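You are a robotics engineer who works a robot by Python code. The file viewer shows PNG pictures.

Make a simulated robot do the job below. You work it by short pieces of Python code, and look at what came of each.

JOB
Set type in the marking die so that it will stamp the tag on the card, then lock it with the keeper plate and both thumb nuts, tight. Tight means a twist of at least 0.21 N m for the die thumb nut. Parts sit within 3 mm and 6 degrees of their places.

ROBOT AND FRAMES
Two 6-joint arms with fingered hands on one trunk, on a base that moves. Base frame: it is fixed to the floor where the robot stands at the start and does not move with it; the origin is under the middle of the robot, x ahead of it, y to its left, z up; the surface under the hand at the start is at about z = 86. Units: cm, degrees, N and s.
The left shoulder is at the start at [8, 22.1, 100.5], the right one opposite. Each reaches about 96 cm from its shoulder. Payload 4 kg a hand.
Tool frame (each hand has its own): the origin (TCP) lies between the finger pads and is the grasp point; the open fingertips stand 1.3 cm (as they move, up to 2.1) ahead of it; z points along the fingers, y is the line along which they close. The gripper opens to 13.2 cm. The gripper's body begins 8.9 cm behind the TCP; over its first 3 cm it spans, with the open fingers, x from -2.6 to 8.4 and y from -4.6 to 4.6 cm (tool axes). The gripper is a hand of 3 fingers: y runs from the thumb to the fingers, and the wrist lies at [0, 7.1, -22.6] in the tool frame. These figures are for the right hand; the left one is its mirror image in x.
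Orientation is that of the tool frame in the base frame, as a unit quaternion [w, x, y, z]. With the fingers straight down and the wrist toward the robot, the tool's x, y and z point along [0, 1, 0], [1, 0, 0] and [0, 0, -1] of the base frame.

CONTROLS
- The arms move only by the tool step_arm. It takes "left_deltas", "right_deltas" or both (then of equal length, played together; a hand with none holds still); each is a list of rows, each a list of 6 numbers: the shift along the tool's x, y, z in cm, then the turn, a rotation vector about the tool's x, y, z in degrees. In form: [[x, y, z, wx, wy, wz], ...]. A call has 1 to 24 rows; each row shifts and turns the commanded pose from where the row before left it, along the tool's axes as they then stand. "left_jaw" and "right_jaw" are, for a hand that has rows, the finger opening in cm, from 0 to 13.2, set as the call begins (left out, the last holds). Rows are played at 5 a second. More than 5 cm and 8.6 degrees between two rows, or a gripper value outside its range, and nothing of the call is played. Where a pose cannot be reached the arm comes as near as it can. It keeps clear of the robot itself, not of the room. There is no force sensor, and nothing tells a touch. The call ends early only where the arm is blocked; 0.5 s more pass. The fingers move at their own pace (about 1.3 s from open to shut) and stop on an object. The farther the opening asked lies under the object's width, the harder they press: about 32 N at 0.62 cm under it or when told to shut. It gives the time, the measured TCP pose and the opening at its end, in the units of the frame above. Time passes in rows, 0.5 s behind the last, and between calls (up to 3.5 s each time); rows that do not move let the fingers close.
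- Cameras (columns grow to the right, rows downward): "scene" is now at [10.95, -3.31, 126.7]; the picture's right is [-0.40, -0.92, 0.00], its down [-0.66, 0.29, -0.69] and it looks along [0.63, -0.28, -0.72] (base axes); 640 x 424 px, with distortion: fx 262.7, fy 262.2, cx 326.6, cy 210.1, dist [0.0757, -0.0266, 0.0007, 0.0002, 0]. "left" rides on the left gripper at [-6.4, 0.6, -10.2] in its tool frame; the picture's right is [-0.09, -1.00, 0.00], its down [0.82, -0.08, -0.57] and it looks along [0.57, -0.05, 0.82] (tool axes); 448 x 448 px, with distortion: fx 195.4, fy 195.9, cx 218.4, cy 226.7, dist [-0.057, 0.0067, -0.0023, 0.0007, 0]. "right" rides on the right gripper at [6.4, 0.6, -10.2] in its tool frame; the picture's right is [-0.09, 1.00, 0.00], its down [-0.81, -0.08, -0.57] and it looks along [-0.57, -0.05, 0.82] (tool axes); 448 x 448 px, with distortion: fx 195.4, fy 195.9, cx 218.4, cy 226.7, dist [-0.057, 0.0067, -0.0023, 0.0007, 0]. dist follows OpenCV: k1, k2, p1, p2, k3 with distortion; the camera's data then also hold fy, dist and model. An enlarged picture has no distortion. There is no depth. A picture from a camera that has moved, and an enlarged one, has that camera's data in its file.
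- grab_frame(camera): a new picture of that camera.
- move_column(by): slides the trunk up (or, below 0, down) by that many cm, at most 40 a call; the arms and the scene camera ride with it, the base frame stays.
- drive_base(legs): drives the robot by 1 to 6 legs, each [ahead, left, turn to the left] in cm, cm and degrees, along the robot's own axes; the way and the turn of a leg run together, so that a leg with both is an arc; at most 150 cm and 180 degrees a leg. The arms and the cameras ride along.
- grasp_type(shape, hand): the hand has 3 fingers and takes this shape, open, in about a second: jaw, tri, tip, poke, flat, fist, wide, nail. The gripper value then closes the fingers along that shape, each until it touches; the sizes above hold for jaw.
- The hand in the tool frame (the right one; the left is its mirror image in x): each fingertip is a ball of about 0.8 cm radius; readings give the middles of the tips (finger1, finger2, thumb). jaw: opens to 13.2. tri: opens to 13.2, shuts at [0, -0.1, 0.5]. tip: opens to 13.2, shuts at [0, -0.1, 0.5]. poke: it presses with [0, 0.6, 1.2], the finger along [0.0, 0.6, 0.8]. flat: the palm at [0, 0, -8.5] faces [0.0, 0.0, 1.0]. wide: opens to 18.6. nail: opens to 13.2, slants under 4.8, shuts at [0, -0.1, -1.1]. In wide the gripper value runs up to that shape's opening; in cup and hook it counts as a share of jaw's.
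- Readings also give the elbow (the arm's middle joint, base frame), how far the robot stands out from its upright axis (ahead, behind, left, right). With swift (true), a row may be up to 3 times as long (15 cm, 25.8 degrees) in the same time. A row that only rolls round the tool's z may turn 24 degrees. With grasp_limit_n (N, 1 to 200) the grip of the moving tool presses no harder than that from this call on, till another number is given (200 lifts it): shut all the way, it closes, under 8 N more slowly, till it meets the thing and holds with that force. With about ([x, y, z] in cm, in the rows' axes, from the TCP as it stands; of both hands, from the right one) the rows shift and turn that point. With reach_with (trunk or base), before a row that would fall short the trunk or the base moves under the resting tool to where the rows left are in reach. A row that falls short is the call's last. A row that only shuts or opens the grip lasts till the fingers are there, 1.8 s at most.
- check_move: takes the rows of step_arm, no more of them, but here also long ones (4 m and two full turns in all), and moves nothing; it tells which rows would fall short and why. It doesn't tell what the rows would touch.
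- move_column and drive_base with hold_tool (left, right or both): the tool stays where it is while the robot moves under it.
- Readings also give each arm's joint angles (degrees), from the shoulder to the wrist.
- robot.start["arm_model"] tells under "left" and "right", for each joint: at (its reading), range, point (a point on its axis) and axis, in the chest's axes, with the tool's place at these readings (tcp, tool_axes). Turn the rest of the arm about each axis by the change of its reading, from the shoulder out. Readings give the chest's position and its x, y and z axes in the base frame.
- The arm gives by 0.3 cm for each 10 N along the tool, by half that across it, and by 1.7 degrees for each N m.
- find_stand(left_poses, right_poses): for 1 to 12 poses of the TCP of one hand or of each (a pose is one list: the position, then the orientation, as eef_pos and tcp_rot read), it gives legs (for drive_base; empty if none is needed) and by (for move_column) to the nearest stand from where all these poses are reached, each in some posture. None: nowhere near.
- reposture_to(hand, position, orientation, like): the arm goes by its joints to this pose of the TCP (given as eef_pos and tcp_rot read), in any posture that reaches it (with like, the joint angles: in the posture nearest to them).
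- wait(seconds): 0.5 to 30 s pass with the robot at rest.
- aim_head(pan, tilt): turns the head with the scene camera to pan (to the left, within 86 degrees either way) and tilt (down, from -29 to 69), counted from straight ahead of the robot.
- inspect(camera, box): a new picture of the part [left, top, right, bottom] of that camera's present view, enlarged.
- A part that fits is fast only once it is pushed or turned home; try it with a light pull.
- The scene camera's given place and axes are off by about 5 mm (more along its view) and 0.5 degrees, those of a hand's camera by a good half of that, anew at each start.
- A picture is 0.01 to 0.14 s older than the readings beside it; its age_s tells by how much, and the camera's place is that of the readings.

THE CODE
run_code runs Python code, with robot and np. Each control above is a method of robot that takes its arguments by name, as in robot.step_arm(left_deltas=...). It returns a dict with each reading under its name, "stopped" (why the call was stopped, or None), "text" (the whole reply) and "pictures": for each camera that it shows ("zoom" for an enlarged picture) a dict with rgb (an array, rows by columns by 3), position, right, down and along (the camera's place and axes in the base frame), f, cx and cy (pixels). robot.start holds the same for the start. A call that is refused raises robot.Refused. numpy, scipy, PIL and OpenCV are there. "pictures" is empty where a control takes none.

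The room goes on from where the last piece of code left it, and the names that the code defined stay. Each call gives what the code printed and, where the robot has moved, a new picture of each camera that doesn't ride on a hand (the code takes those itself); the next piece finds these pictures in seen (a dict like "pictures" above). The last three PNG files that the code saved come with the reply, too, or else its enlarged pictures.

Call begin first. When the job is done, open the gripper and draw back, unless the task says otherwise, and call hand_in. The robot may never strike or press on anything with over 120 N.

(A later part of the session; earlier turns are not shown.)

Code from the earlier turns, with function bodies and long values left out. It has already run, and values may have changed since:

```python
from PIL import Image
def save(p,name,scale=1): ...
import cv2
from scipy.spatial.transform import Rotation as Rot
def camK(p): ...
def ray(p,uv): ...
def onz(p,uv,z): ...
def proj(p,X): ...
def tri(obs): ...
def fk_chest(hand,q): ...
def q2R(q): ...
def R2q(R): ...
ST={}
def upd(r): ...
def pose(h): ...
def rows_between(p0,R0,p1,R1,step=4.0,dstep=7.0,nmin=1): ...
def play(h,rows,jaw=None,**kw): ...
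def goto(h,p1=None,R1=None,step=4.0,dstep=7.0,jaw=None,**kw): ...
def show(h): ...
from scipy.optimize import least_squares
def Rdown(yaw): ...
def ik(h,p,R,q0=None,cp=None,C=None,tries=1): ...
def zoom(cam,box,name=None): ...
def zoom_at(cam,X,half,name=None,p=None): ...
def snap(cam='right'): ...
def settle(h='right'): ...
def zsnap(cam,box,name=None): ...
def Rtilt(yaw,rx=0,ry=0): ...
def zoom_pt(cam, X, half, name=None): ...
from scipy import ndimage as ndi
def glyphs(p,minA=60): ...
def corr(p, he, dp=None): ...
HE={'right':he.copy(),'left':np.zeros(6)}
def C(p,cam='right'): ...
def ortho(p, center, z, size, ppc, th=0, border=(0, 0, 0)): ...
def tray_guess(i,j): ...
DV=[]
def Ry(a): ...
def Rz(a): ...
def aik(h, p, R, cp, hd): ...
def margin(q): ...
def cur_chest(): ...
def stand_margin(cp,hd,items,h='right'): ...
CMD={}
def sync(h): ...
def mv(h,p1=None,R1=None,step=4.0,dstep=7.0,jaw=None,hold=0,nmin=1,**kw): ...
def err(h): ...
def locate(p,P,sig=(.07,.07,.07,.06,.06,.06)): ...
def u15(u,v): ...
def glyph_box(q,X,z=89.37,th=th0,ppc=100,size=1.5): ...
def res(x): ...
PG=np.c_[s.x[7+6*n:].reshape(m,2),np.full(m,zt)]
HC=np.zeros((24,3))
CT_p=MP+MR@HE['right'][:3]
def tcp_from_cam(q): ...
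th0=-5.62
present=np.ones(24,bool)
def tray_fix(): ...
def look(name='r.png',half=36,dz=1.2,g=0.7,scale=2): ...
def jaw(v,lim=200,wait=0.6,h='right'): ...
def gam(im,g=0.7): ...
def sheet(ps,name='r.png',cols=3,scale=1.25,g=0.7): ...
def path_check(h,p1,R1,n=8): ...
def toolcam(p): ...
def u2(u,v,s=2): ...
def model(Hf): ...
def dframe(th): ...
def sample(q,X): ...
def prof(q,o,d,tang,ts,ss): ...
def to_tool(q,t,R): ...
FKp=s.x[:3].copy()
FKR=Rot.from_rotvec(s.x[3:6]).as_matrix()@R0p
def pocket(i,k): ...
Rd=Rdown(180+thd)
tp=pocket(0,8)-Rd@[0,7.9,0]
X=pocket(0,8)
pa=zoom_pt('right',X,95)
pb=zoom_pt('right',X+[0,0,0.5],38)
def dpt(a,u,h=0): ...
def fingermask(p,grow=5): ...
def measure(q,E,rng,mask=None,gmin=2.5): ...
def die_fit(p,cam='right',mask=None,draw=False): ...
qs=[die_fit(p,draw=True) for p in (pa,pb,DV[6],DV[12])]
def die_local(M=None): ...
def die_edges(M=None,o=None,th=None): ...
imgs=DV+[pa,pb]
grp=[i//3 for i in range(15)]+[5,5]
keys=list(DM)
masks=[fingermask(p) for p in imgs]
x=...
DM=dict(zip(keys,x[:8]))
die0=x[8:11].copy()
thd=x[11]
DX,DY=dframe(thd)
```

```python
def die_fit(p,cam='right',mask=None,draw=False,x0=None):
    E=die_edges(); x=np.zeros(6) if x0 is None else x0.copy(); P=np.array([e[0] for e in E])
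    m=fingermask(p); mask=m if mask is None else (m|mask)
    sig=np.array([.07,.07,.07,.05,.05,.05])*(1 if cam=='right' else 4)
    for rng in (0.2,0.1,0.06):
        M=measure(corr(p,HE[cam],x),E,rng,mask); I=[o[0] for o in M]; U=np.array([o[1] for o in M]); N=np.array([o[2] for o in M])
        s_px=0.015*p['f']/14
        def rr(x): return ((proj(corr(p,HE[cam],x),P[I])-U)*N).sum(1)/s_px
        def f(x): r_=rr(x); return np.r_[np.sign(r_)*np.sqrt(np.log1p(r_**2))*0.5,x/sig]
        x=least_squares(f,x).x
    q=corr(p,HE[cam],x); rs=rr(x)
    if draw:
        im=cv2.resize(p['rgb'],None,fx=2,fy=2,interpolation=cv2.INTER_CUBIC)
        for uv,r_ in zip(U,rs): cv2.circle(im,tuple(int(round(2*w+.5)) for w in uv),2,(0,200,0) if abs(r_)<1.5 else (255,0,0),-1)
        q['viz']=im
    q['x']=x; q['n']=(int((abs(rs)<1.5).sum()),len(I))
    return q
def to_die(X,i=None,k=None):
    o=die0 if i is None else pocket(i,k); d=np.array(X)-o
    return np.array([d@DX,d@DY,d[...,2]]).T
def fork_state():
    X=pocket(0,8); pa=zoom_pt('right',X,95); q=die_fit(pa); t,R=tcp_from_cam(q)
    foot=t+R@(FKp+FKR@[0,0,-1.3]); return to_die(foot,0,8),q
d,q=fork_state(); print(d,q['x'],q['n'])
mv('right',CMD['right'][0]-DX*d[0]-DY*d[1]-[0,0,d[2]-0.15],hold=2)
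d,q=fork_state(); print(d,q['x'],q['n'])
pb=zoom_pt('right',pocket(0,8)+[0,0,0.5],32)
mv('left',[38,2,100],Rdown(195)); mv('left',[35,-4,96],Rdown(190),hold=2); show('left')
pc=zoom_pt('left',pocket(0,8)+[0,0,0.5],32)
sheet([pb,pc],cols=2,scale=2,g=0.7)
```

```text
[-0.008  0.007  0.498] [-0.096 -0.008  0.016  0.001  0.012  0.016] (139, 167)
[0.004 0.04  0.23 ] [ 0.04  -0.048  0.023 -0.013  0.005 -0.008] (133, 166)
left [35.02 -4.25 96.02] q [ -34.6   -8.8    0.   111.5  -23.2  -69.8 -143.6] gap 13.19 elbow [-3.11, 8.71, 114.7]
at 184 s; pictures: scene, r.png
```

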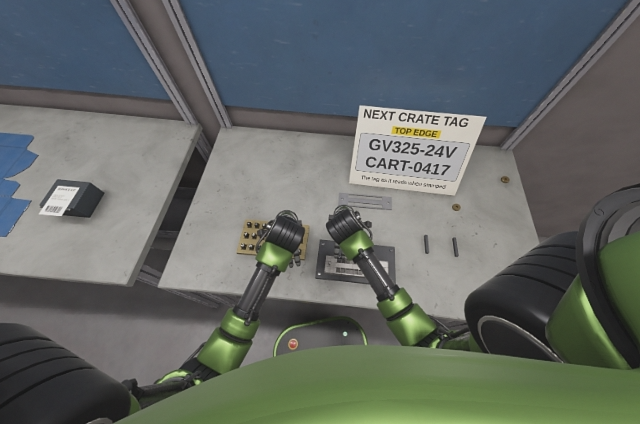

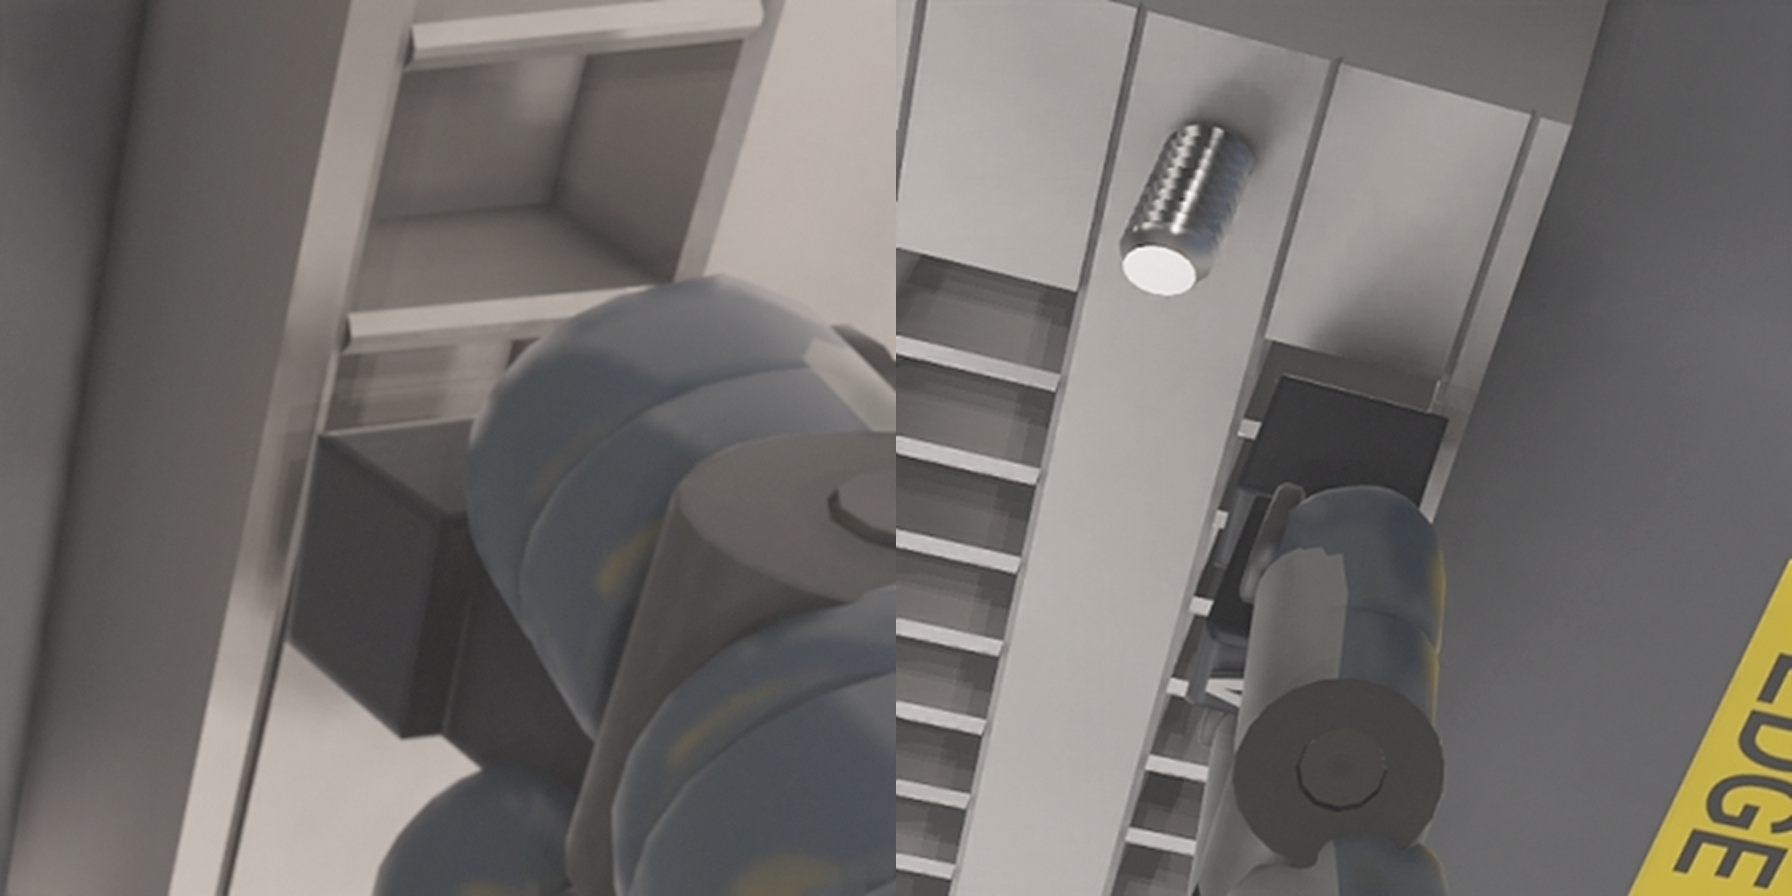

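```python
pw=zoom_pt('left',pocket(0,8),80)
# coarse start for the uncalibrated left camera from two hand-picked rim corners
Xs=np.array([dpt(0.82,6.71),dpt(2.58,6.71),dpt(-0.82,10.52),dpt(0.82,10.52),dpt(2.58,10.52),dpt(-.82,6.71)]); Us=np.array([u2(u-896,v) for u,v in [(1263,337),(1447,382),(1142,8),(1337,60),(1535,113),(1078,290)]])
s=least_squares(lambda x:np.r_[(proj(corr(pc,np.zeros(6),x),Xs)-Us).ravel(),x/0.3],np.zeros(6)); print(s.x,s.fun[:12])
ql=die_fit(pw,'left',draw=True,x0=s.x); print(ql['x'],ql['n'])
def same_cam(p,q):
    p=dict(p)
    for k in('position','right','down','along'): p[k]=q[k]
    return p
qL=same_cam(pc,ql); qR=same_cam(pb,q)
MA=np.array([[.8,-.6,-1.3],[.8,.6,-1.3],[.8,.6,0],[.6,.6,0],[.8,-.6,0]]); UA=np.array([u2(*w) for w in [(318,435),(286,637),(403,739),(445,735),(447,517)]])
MB=np.array([[-.8,.6,-1.3],[.8,.6,-1.3],[-.8,.6,0],[-.6,.6,1.45]]); UB=np.array([u2(u-896,v) for u,v in [(1282,376),(1448,418),(1237,487),(1203,628)]])
RD=Rz(np.radians(thd))
def f(x):
    R=RD@Rot.from_rotvec(np.radians(x[3:6])).as_matrix(); o=pocket(0,8)+RD@x[:3]
    return np.r_[(proj(qR,(MA+[0,0,1.3])@R.T+o)-UA).ravel(),(proj(qL,(MB+[0,0,1.3])@R.T+o)-UB).ravel()]
s=least_squares(f,[0,0,.3,0,0,0]); print(s.x,s.fun)
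Image.fromarray(ql['viz']).save('r.png')
```

```text
[ 0.288 -0.101  0.031 -0.146 -0.     0.273] [-1.423 -0.428 -0.332 -0.222 -0.176 -0.272 -0.793 -0.371  0.967  0.067  1.8    1.297]
[ 0.291 -0.081  0.188  0.113  0.067  0.419] (319, 374)
[ 0.266  0.209  0.351  2.995 -2.289  1.279] [ 0.505 -3.503 -0.61  -1.279  0.202  1.033 -0.943  0.648 -0.149  2.392  0.943 -3.707  2.481 -2.239 -1.415  0.007 -3.085  5.018]
at 184 s; pictures: r.png
```

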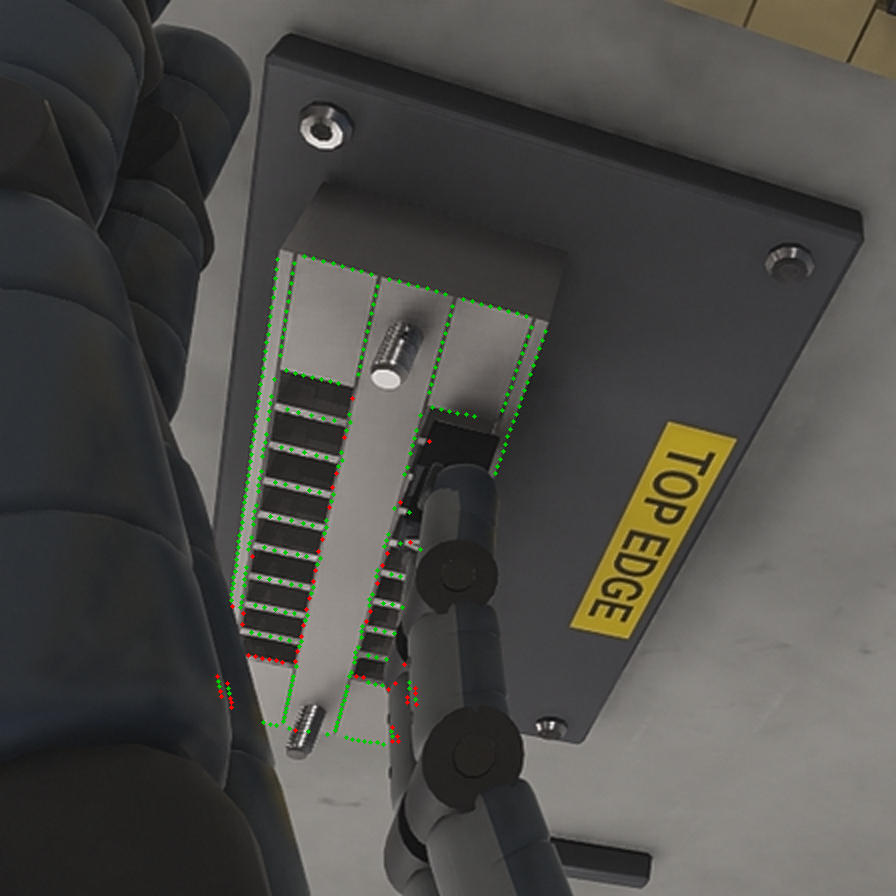

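```python
def draw_piece(q,o,R,im,scale=2,col=(0,255,0)):
    for (hx,z0,z1) in ((.8,-1.3,0),(.6,0,1.4)):
        V=np.array([[a*hx,b*.6,c] for a in(1,-1) for b in (1,-1) for c in (z0,z1)]); uv=proj(q,V@R.T+o)*scale+(scale-1)/2
        for i in range(8):
            for j in range(i):
                if (i^j) in (1,2,4): cv2.line(im,tuple(np.round(uv[i]*16).astype(int).tolist()),tuple(np.round(uv[j]*16).astype(int).tolist()),col,1,cv2.LINE_AA,4)
    return im
def up2(p,g=0.55): return cv2.resize(gam(p['rgb'],g),None,fx=2,fy=2,interpolation=cv2.INTER_CUBIC)
t,R=CMD['right']; X=t+R@[0,7.2,2.0]
pa2=zoom_pt('right',X,30); pc2=zoom_pt('left',pocket(0,8)+[0,0,0.5],25)
sheet([draw_piece(toolcam(pa2),FKp,FKR,up2(pa2)),up2(pc2)],cols=2,scale=1,g=1); print(ST['right_fingertips'])
```

```text
[[1.19, 7.35, 0.51], [-1.12, 7.39, 0.48], [0.07, -7.45, 0.41]]
at 184 s; pictures: r.png
```

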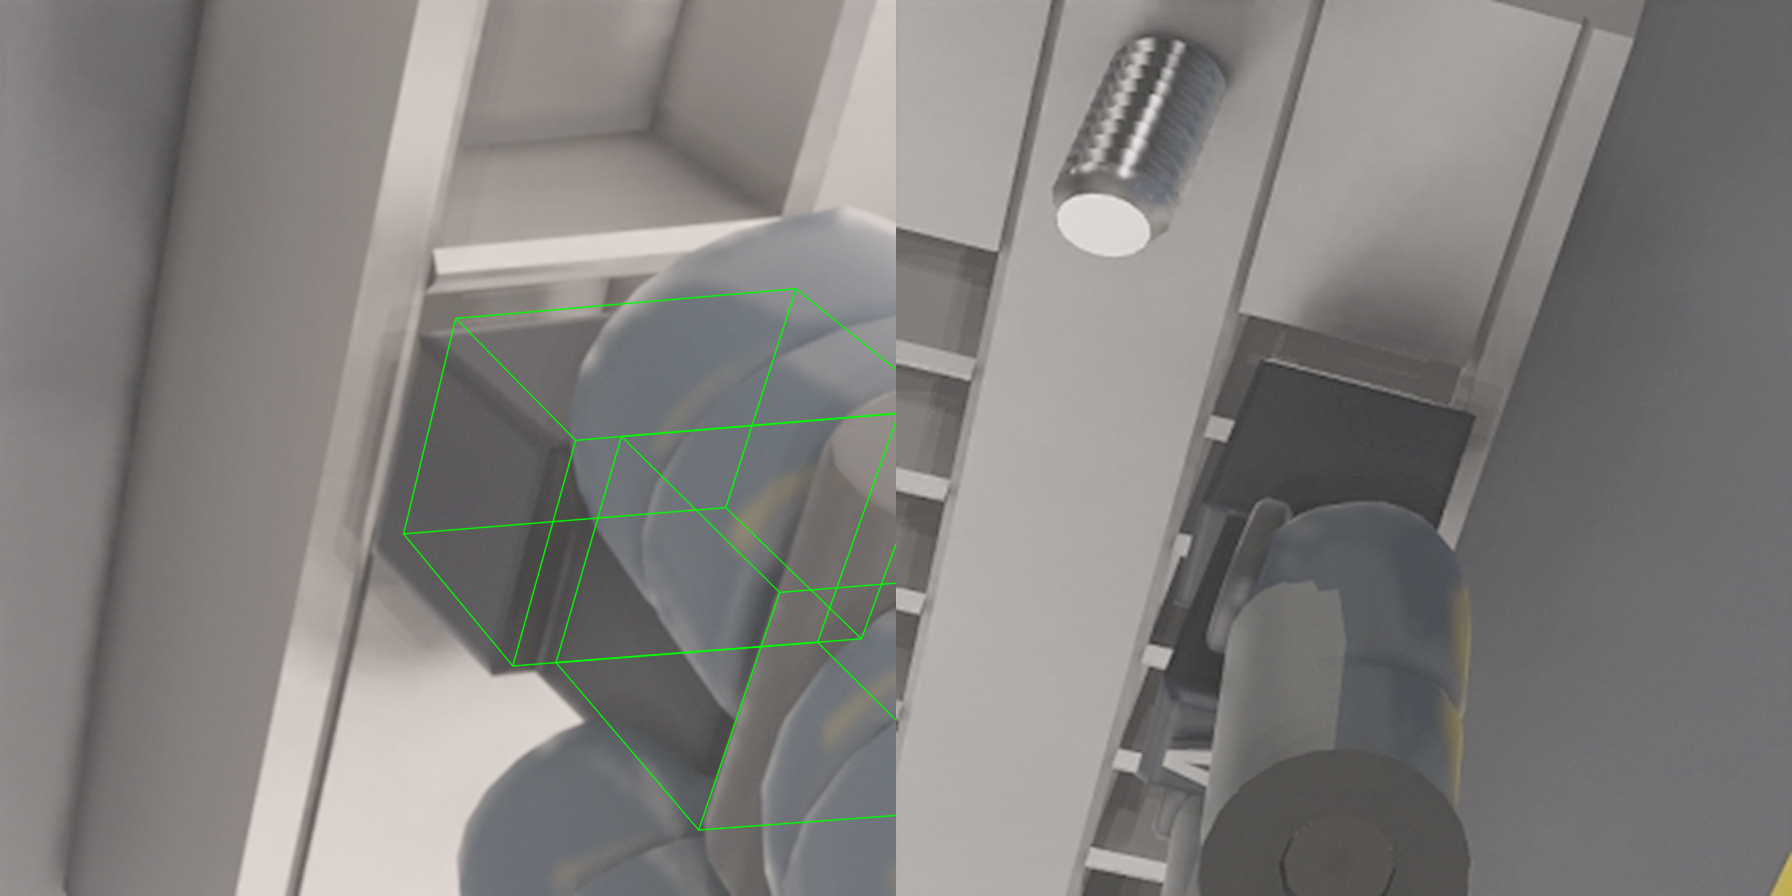

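```python
d,q=fork_state(); pw=zoom_pt('left',pocket(0,8),80); ql=die_fit(pw,'left',x0=ql['x']); print(q['x'],ql['x'])
qL=same_cam(pc2,ql); qR=same_cam(pa2,q)
UA=np.array([u2(*w) for w in [(420,335),(377,549),(493,675),(538,671),(556,445)]]); UB=np.array([u2(u-896,v) for u,v in [(1263,357),(1476,413),(1204,501),(1165,678)]])
def f(x):
    R=RD@Rot.from_rotvec(np.radians(x[3:6])).as_matrix(); o=pocket(0,8)+RD@x[:3]; a,b,h,a2,H=x[6:]
    MA=np.array([[a,-b,0],[a,b,0],[a,b,h],[a2,b,h],[a,-b,h]]); MB=np.array([[-a,b,0],[a,b,0],[-a,b,h],[-a2,b,H]])
    return np.r_[(proj(qR,MA@R.T+o)-UA).ravel(),(proj(qL,MB@R.T+o)-UB).ravel(),(x[6:]-[.8,.6,1.3,.6,2.75])/[.02,.02,.1,.02,.1]]
s=least_squares(f,[0,0,.3,0,0,0,.8,.6,1.3,.6,2.75]); print(s.x,s.fun)
```

```text
[ 0.036 -0.047  0.04  -0.012  0.003 -0.008] [ 0.291 -0.082  0.184  0.107  0.066  0.416]
[ 0.238  0.044  0.309 -0.072 -1.684 -0.241  0.779  0.592  1.292  0.577  2.659] [ 0.97  -0.674 -2.133  0.736  0.692 -0.234 -0.338 -0.235 -0.785  0.545 -0.071 -0.315 -1.68   0.297 -0.366  0.284 -0.315  0.014 -1.054 -0.381 -0.081 -1.141
 -0.912]
at 184 s; pictures: 284_zoom.png, 285_zoom.png
```

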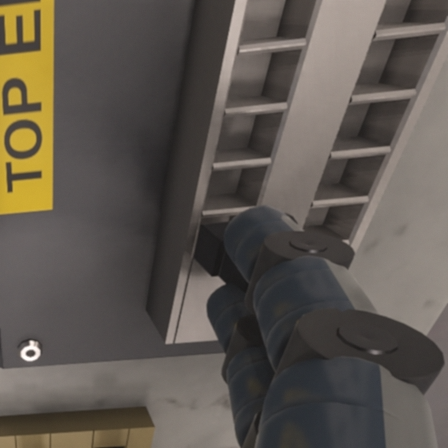

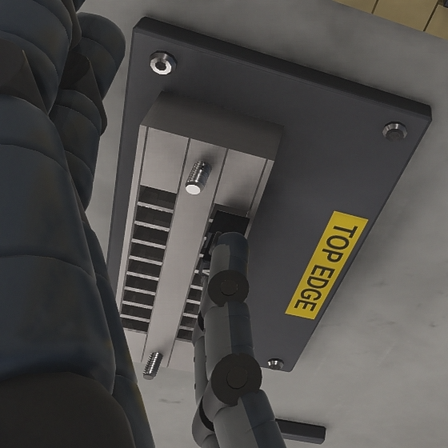

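```python
mv('right',CMD['right'][0]-DX*0.23-DY*0.04,hold=3)
ps=[zoom_pt('left',pocket(0,8)+[0,0,0.5],25)]
mv('right',CMD['right'][0]-[0,0,0.3],hold=2); ps.append(zoom_pt('left',pocket(0,8)+[0,0,0.5],25))
mv('right',CMD['right'][0]-[0,0,0.3],hold=2); ps.append(zoom_pt('left',pocket(0,8)+[0,0,0.5],25))
t,R=CMD['right']; ps.append(zoom_pt('right',t+R@[0,7.2,2.0],30))
sheet(ps,cols=2,scale=1.6,g=0.6); print(err('right'))
```

```text
[ 0.284  0.048  0.228  0.077 -0.085 -0.056]
at 186 s; pictures: scene, r.png
```

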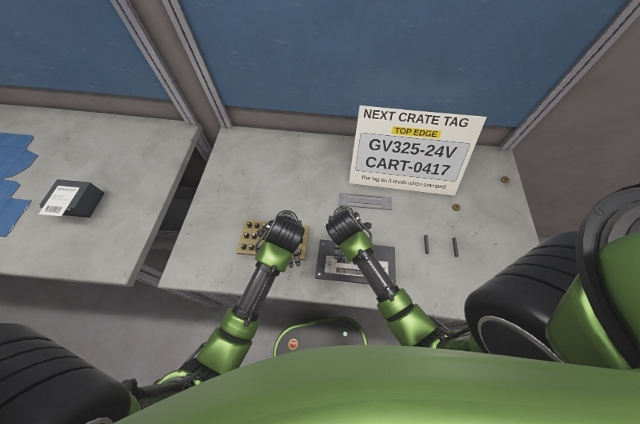

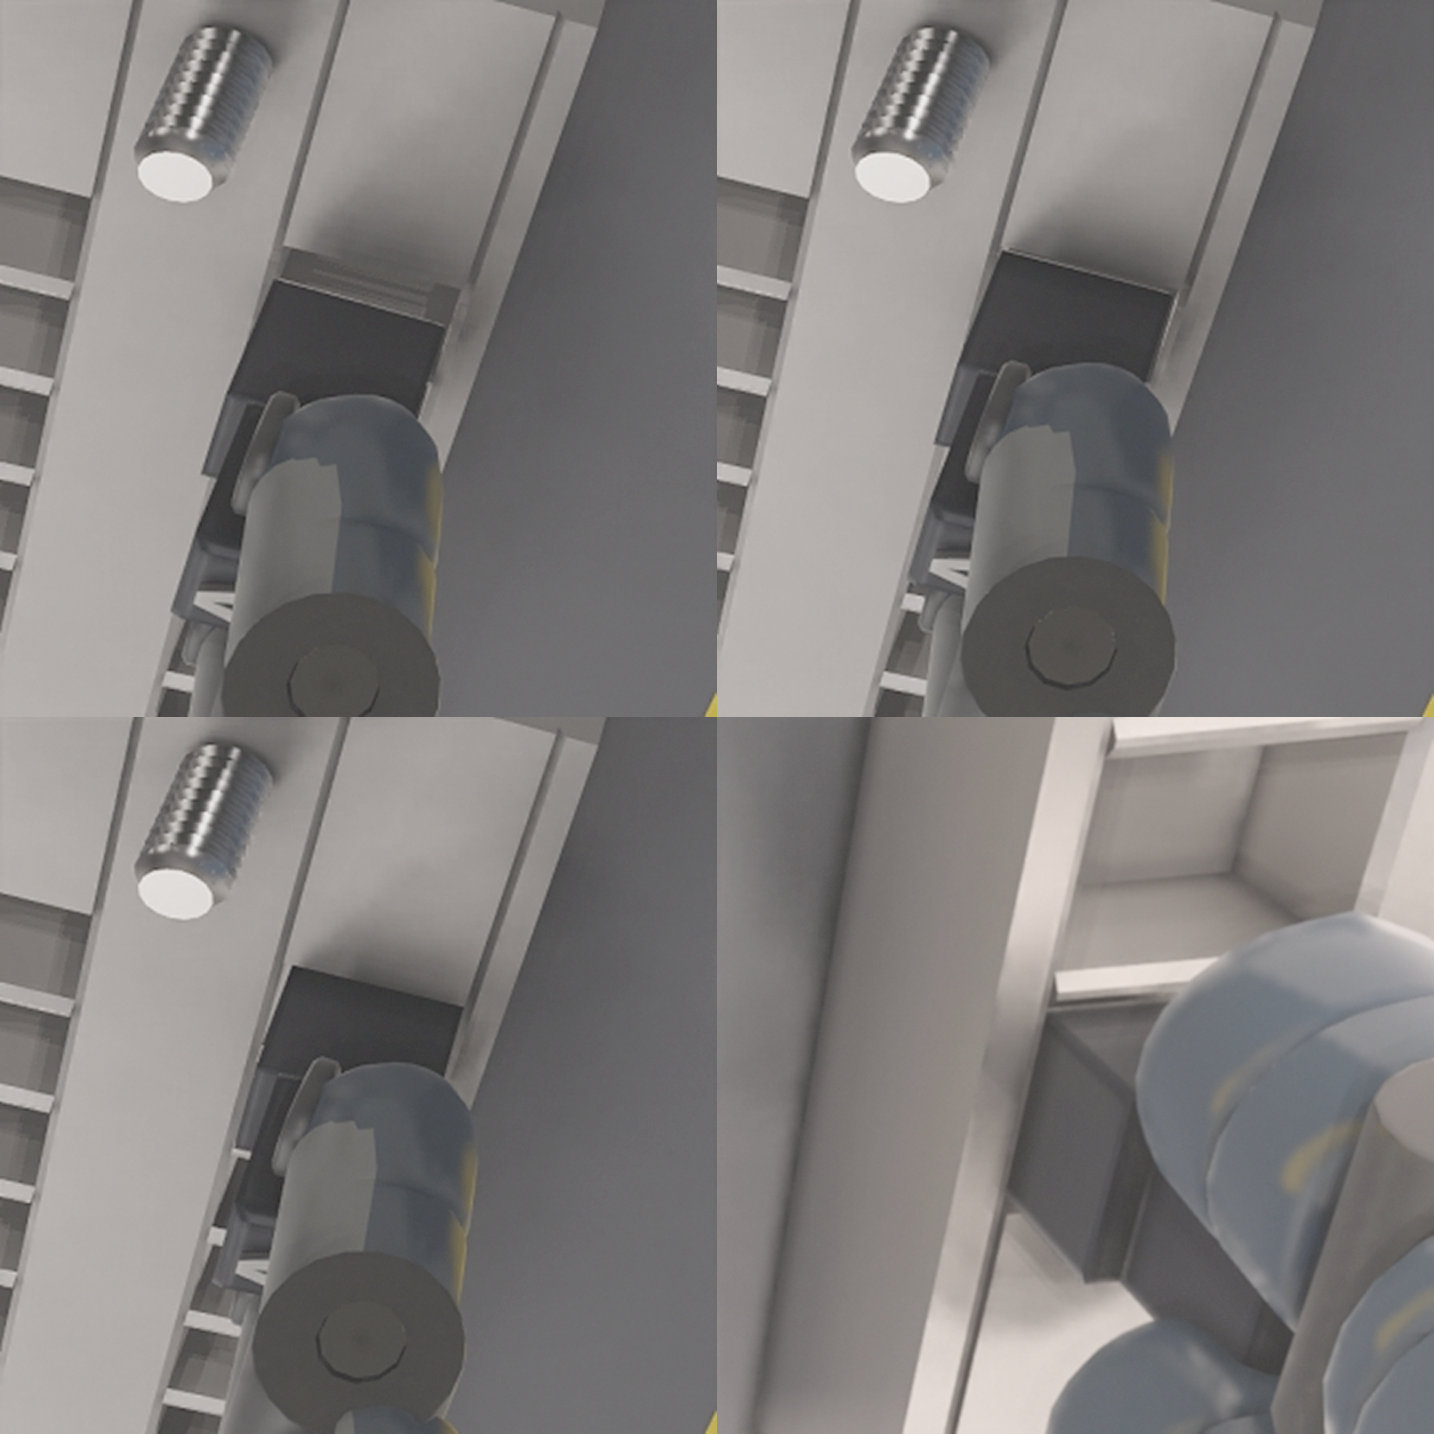

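```python
mv('right',CMD['right'][0]-[0,0,1.05]-DX*0.06,step=0.25,hold=2); ps=[zoom_pt('left',pocket(0,8)+[0,0,0.5],25)]; print(err('right'))
mv('right',CMD['right'][0]+DX*0.6,step=0.2,hold=2); ps.append(zoom_pt('left',pocket(0,8)+[0,0,0.5],25)); print(err('right'))
mv('right',CMD['right'][0]+DX*0.7,step=0.2,hold=2); ps.append(zoom_pt('left',pocket(0,8)+[0,0,0.5],25)); print(err('right'))
ps.append(zoom_pt('right',pocket(0,8)+[0,0,0.5],40))
sheet(ps,cols=2,scale=1.6,g=0.6)
```

```text
[ 0.234  0.132  0.058  0.077 -0.085 -0.056]
[ 0.357  0.121  0.008  0.077 -0.085 -0.133]
[ 0.1    0.289  0.028  0.069 -0.247 -0.133]
at 192 s; pictures: scene, r.png
```

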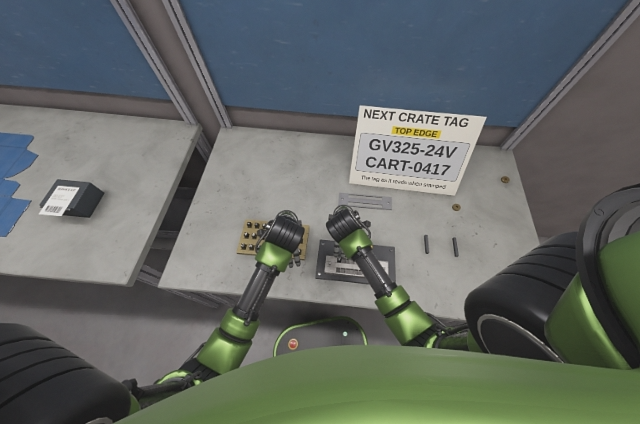

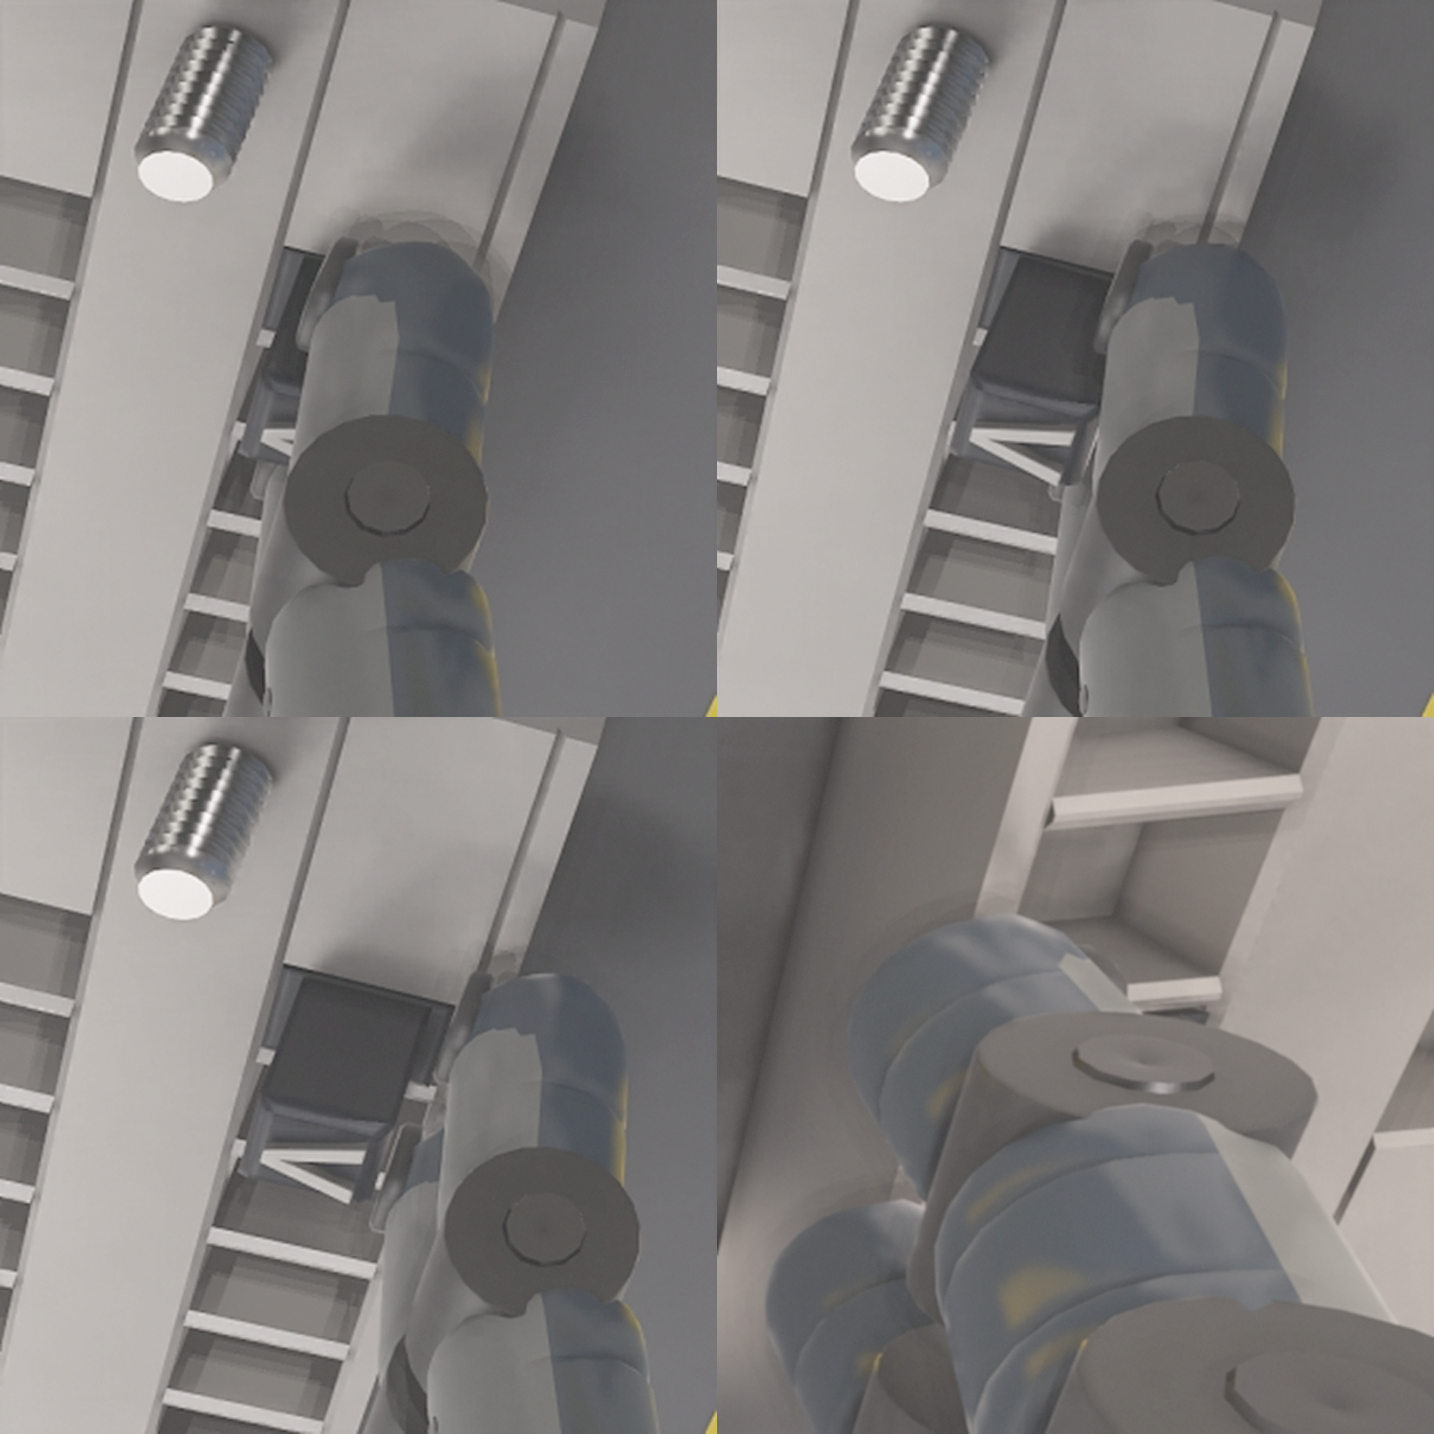

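```python
present[22]=False
mv('right',CMD['right'][0]+[0.5,0,0]); mv('right',CMD['right'][0]+[0,0,8])
mv('left',[38,2,102],Rdown(195)); mv('left',[34,26,106],Rdown(235)); show('left')
def grip_R(phi=25.8,beta=35.,eps=0.045):
    # columns: the piece's a, u, w axes in the tool frame
    f=np.radians(phi); b=np.radians(beta)
    v=np.array([np.sin(f),np.cos(f),eps]); v/=np.linalg.norm(v)
    up_=np.array([np.cos(f),-np.sin(f),0]); top=np.cross(v,up_); top*=-np.sign(top[2])
    return np.array([-v,-up_*np.cos(b)+top*np.sin(b),top*np.cos(b)*1-up_*np.sin(b)*1]).T*np.array([1,1,1])
GR=grip_R(); GR[:,1]=np.cross(GR[:,2],GR[:,0]); print(GR,np.linalg.det(GR))
GM=np.array([0.61,-0.01,0.46])
def tool_for(M,th,GR_=None,GM_=None):
    GR_=GR if GR_ is None else GR_; GM_=GM if GM_ is None else GM_
    R=Rz(np.radians(th))@GR_.T; return np.array(M)-R@GM_,R
for nm,X in (('cam',CT_p),('f1',[1.19,1.2,.52]),('f2',[-1.19,1.2,.52]),('th',[0,-1.27,.4]),('body',[8.4,-4.6,-8.9]),('wrist',[0,7.1,-22.6])): print(nm,GR.T@(np.array(X)-GM))
for j in (0,7,8,16,23):
    print('tray',j,[aik('right',*tool_for(HC[j]+[0,0,dz],th0),*cur_chest())[0].round(0).tolist() for dz in (-.5,6)])
for i in (0,1):
    for k in (0,8): print('die',i,k,[aik('right',*tool_for(pocket(i,k)+[0,0,dz],thd),*cur_chest())[0].round(0).tolist() for dz in (1.3,7)])
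```

```text
left [ 33.87  25.94 106.16] q [  11.3   -3.2    0.   123.3  -21.1  -85.3 -151.1] gap 13.19 elbow [0.05, 8.6, 114.93]
[[-0.435 -0.749 -0.5  ]
 [-0.899  0.333  0.283]
 [-0.045  0.573 -0.818]] 1.0000000000000004
cam [ -2.357 -10.372   5.651]
f1 [-1.343  0.003  0.003]
f2 [-0.308  1.785  1.194]
th [ 1.401  0.002 -0.002]
body [  1.162 -12.726   2.464]
wrist [ -5.093 -10.387  21.186]
tray 0 [[-40.0, 21.0, 0.0, 61.0, -24.0, -53.0, -79.0], [-40.0, 19.0, 0.0, 74.0, -21.0, -64.0, -84.0]]
tray 7 [[-22.0, -3.0, 0.0, 92.0, -11.0, -54.0, -103.0], [-22.0, -4.0, 0.0, 103.0, -10.0, -64.0, -105.0]]
tray 8 [[-44.0, 17.0, 0.0, 67.0, -25.0, -56.0, -75.0], [-44.0, 15.0, 0.0, 80.0, -23.0, -67.0, -81.0]]
tray 16 [[-49.0, 13.0, 0.0, 72.0, -27.0, -59.0, -71.0], [-49.0, 12.0, 0.0, 84.0, -25.0, -70.0, -77.0]]
tray 23 [[-32.0, -13.0, 0.0, 101.0, -18.0, -56.0, -91.0], [-32.0, -13.0, 0.0, 112.0, -16.0, -66.0, -95.0]]
die 0 0 [[29.0, -30.0, 0.0, 116.0, 24.0, -58.0, -166.0], [29.0, -31.0, 0.0, 126.0, 22.0, -66.0, -162.0]]
die 0 8 [[-8.0, -28.0, 0.0, 115.0, -0.0, -51.0, -121.0], [-8.0, -29.0, 0.0, 125.0, -0.0, -60.0, -121.0]]
die 1 0 [[32.0, -35.0, 0.0, 119.0, 26.0, -57.0, -170.0], [32.0, -36.0, 0.0, 129.0, 24.0, -65.0, -166.0]]
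die 1 8 [[-12.0, -33.0, 0.0, 118.0, -4.0, -49.0, -115.0], [-12.0, -34.0, 0.0, 128.0, -4.0, -58.0, -116.0]]
at 196 s; pictures: scene
```

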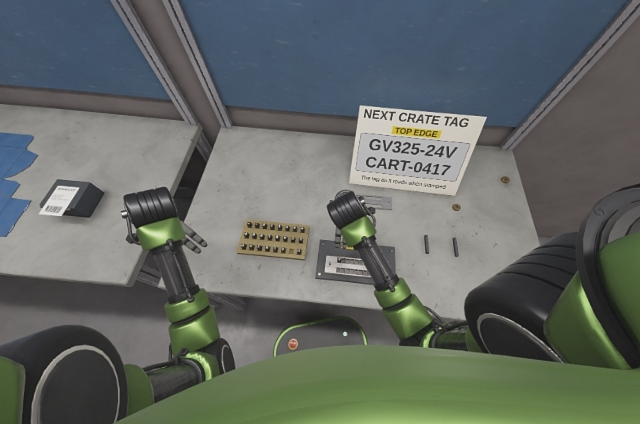

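```python
def marg(cp,hd,poses):
    m=99
    for p,R in poses:
        s=aik('right',p,R,cp,hd)
        m=min(m,margin(s[0]) if (s and s[0][6]<0) else -99)
    return m
PS=[tool_for(HC[j]+[0,0,dz],th0) for j in (0,7,16,23) for dz in (-.5,6)]+[tool_for(pocket(i,k)+[0,0,dz],thd) for i in (0,1) for k in (0,8) for dz in (1.3,7)]
best=[]
for x in (-14,-11,-8,-5):
    for y in range(-33,-11,3):
        for z in (140,146,152,158):
            for hd in (-10,0,9.7,20):
                best.append((marg(np.array([x,y,z]),hd,PS),x,y,z,hd))
best.sort(reverse=True); print([tuple(np.round(b,0).tolist()) for b in best[:14]])
cp=np.array([-6,-24,149.])
for p,R in PS[::2]: print(aik('right',p,R,cp,9.7)[0].round(0))
for spot in ([50,-14,88.3],[25,-3,88.3],[45,-22,88.3],HC[3],HC[8],HC[13],HC[23]):
    out=[]
    for t in range(-180,180,15):
        s=aik('right',*tool_for(spot,th0+t),cp,9.7)
        if s and margin(s[0])>2: out.append((t,int(s[0][6])))
    print(np.round(spot),out)
```

```text
[(21.0, -14.0, -21.0, 152.0, 20.0), (20.0, -14.0, -15.0, 146.0, 0.0), (20.0, -11.0, -18.0, 152.0, 10.0), (19.0, -5.0, -15.0, 152.0, -10.0), (19.0, -5.0, -18.0, 152.0, 0.0), (19.0, -11.0, -12.0, 146.0, -10.0), (19.0, -14.0, -12.0, 140.0, -10.0), (19.0, -8.0, -21.0, 152.0, 10.0), (18.0, -11.0, -21.0, 152.0, 20.0), (18.0, -11.0, -24.0, 152.0, 20.0), (18.0, -14.0, -15.0, 140.0, -10.0), (17.0, -8.0, -15.0, 146.0, -10.0), (17.0, -8.0, -12.0, 146.0, -10.0), (17.0, -8.0, -18.0, 146.0, -10.0)]
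[-45.  36.   0.  42. -28. -52. -71.]
[-32.   6.   0.  87. -17. -61. -93.]
[-53.  27.   0.  57. -29. -61. -67.]
[-42.  -2.   0.  96. -22. -65. -83.]
[   1.  -31.    0.  122.    6.  -56. -131.]
[-27. -21.   0. 116. -14. -61. -98.]
[  -2.  -36.    0.  125.    3.  -53. -128.]
[-33. -25.   0. 119. -17. -62. -92.]
[ 50. -14.  88.] [(-135, 41), (-120, 25), (-105, 10), (-90, -5), (-75, -20), (-60, -35), (-45, -50), (-30, -67), (-15, -86), (0, -107), (15, -129), (30, -150), (45, -169), (75, 158), (90, 141)]
[25. -3. 88.] [(-180, 104), (-165, 93), (-150, 82), (-60, -5), (-45, -20), (-30, -34), (-15, -50), (0, -67), (15, -87), (30, -109), (45, -131), (60, -151), (75, -168), (105, 162), (120, 150), (135, 138), (150, 127), (165, 115)]
[ 45. -22.  88.] [(-90, -10), (-75, -25), (-60, -39), (-45, -55), (-30, -73), (-15, -94), (0, -117), (15, -138), (30, -157), (75, 158), (90, 146), (105, 134), (120, 123), (135, 112), (150, 101), (165, 90)]
[44.  4. 90.] [(-75, 0), (-60, -15), (-45, -31), (-30, -46), (-15, -63), (0, -81), (15, -102), (30, -124), (45, -147), (60, -169)]
[40. 13. 90.] [(-45, -18), (-30, -35), (-15, -51), (0, -69), (15, -89), (30, -112), (45, -138)]
[39. -1. 90.] [(-120, 44), (-105, 28), (-90, 12), (-75, -3), (-60, -18), (-45, -33), (-30, -48), (-15, -64), (0, -83), (15, -103), (30, -125), (45, -145), (60, -164), (90, 161), (105, 145)]
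[34. -6. 90.] [(-180, 94), (-165, 83), (-75, -3), (-60, -18), (-45, -32), (-30, -47), (-15, -64), (0, -83), (15, -104), (30, -125), (45, -146), (60, -163), (90, 166), (105, 153), (120, 141), (135, 129), (150, 117), (165, 105)]
at 196 s; pictures: none, as the robot has not moved
```

```python
r=upd(robot.drive_base(legs=[[-5.2,-4.2,0]])); print(ST['robot x, y, heading'],ST['chest position']); sync('right'); sync('left')
print(marg(*cur_chest(),PS))
def tray_loc(half=85,X=None):
    t,R=CMD['right']; p=zoom_pt('right',t+R@GM-[0,0,1.5] if X is None else X,half)
    x,q,nn=locate(p,PG[present]); return q,nn
def off_from(q):
    t,R=tcp_from_cam(q); t0,R0=CMD['right']
    return (t+R@GM)-(t0+R0@GM), np.degrees(Rot.from_matrix(R@R0.T).as_rotvec())
j=7; ZP=88.97
Mt=np.r_[HC[j,:2],ZP]
mv('right',*tool_for(Mt+[0,0,6],th0),jaw=2.0)
mv('right',*tool_for(Mt+[0,0,2.2],th0),hold=3); show('right')
q,nn=tray_loc(); e,er=off_from(q); print(nn,e,er,err('right'))
sheet([q,zoom_pt('right',Mt+[0,0,1],40)],cols=2,scale=1.9)
```

```text
[-9.84, -20.11, 9.8] [-9.58, -19.96, 152.52]
19.30263406613873
right [42.96 -6.69 92.11] q [ -24.8    6.     0.    85.5  -12.5  -57.1 -100.3] gap 2.0 elbow [7.86, -36.33, 115.64]
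5 [-0.027  0.049  0.253] [ 0.105 -0.12  -0.062] [-0.025 -0.105  0.256  0.17  -0.224 -0.092]
at 202 s; pictures: scene, r.png
```

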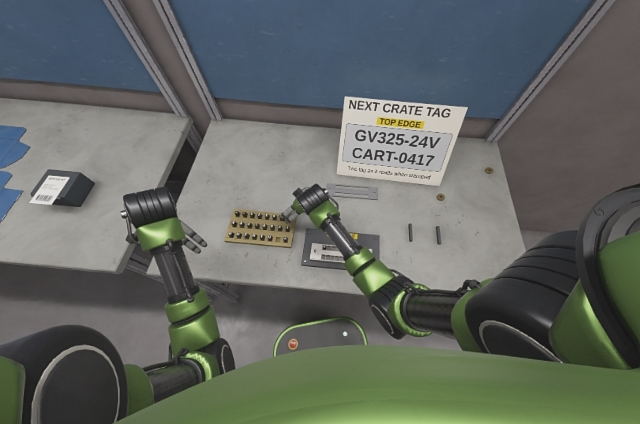

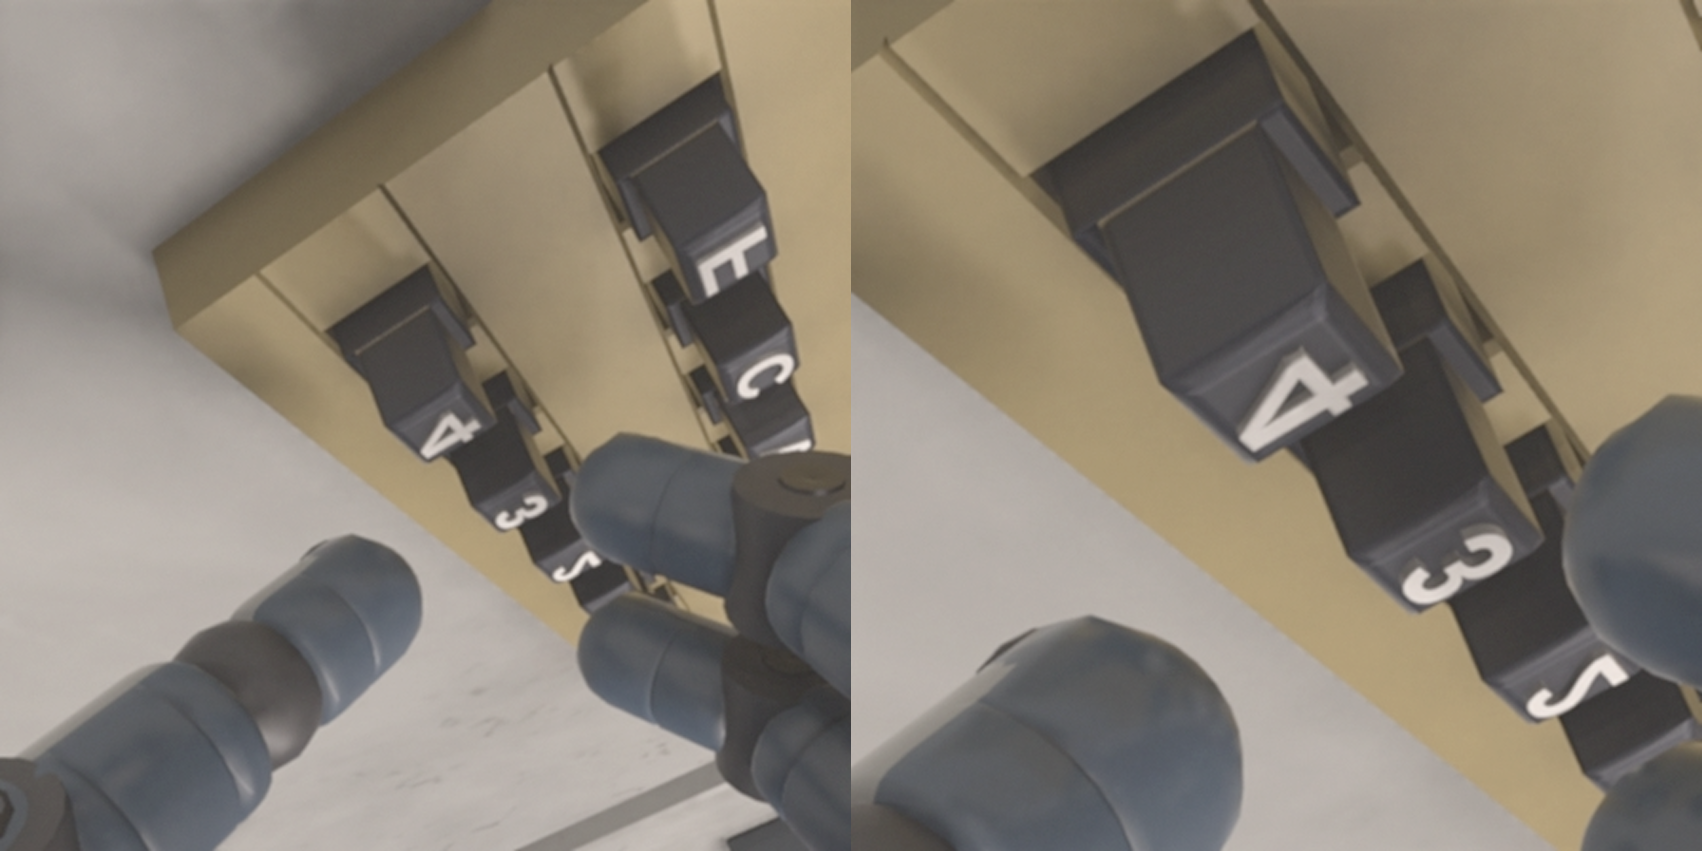

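```python
OFF=e.copy()
mv('right',*tool_for(Mt-OFF,th0),step=0.8,hold=3)
q,nn=tray_loc(); e,er=off_from(q); print(nn,e-OFF,er,err('right'))
def lk(half=36):
    t,R=CMD['right']; return zoom_pt('right',t+R@GM-[0,0,0.7],half)
ps=[lk()]
print(jaw(1.1)); ps.append(lk())
print(jaw(0.75,lim=10)); ps.append(lk())
sheet(ps,scale=1.3)
```

```text
1 [-0.041 -0.125  0.004] [ 0.067 -0.1   -0.114] [-0.072 -0.106  0.238  0.17  -0.224 -0.092]
(1.15, [[1.14, 1.2, 0.41], [-1.19, 1.31, 0.36], [0.04, -1.29, 0.46]])
(0.69, [[1.18, 1.17, 0.44], [-1.26, 0.85, 0.42], [0.12, -1.17, 0.36]])
at 207 s; pictures: scene, r.png
```

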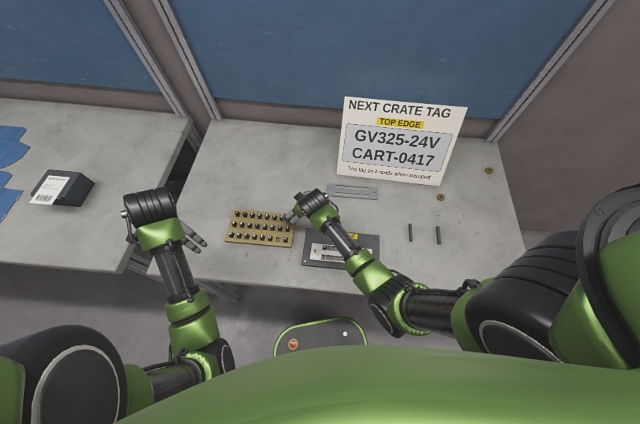

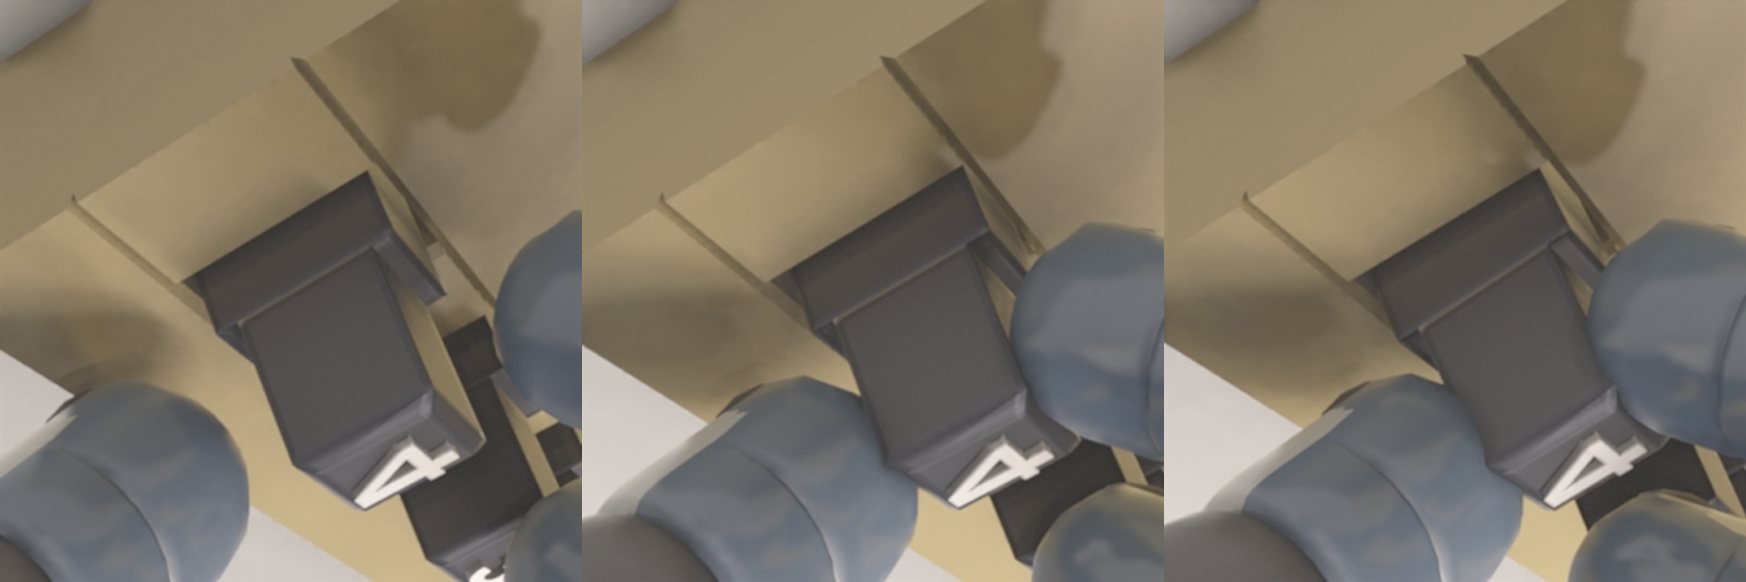

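```python
ps=[]
mv('right',CMD['right'][0]+[0,0,1.2],step=0.4,hold=2); ps.append(lk()); print(ST['right_finger_gap'],ST['right_fingertips'])
mv('right',CMD['right'][0]+[0,0,3],step=1.0,hold=2); ps.append(lk())
mv('right',CMD['right'][0]+[6,-4,0],step=2.0,hold=2); upd(robot.wait(seconds=3)); ps.append(lk()); print(ST['right_finger_gap'],ST['right_fingertips'])
present[7]=False
sheet(ps,scale=1.3)
```

```text
0.52 [[1.18, 1.17, 0.44], [-1.21, 1.1, 0.55], [-0.02, -1.16, 0.48]]
0.76 [[1.2, 1.23, 0.57], [-1.19, 1.1, 0.46], [0.0, -1.17, 0.47]]
at 214 s; pictures: scene, r.png
```

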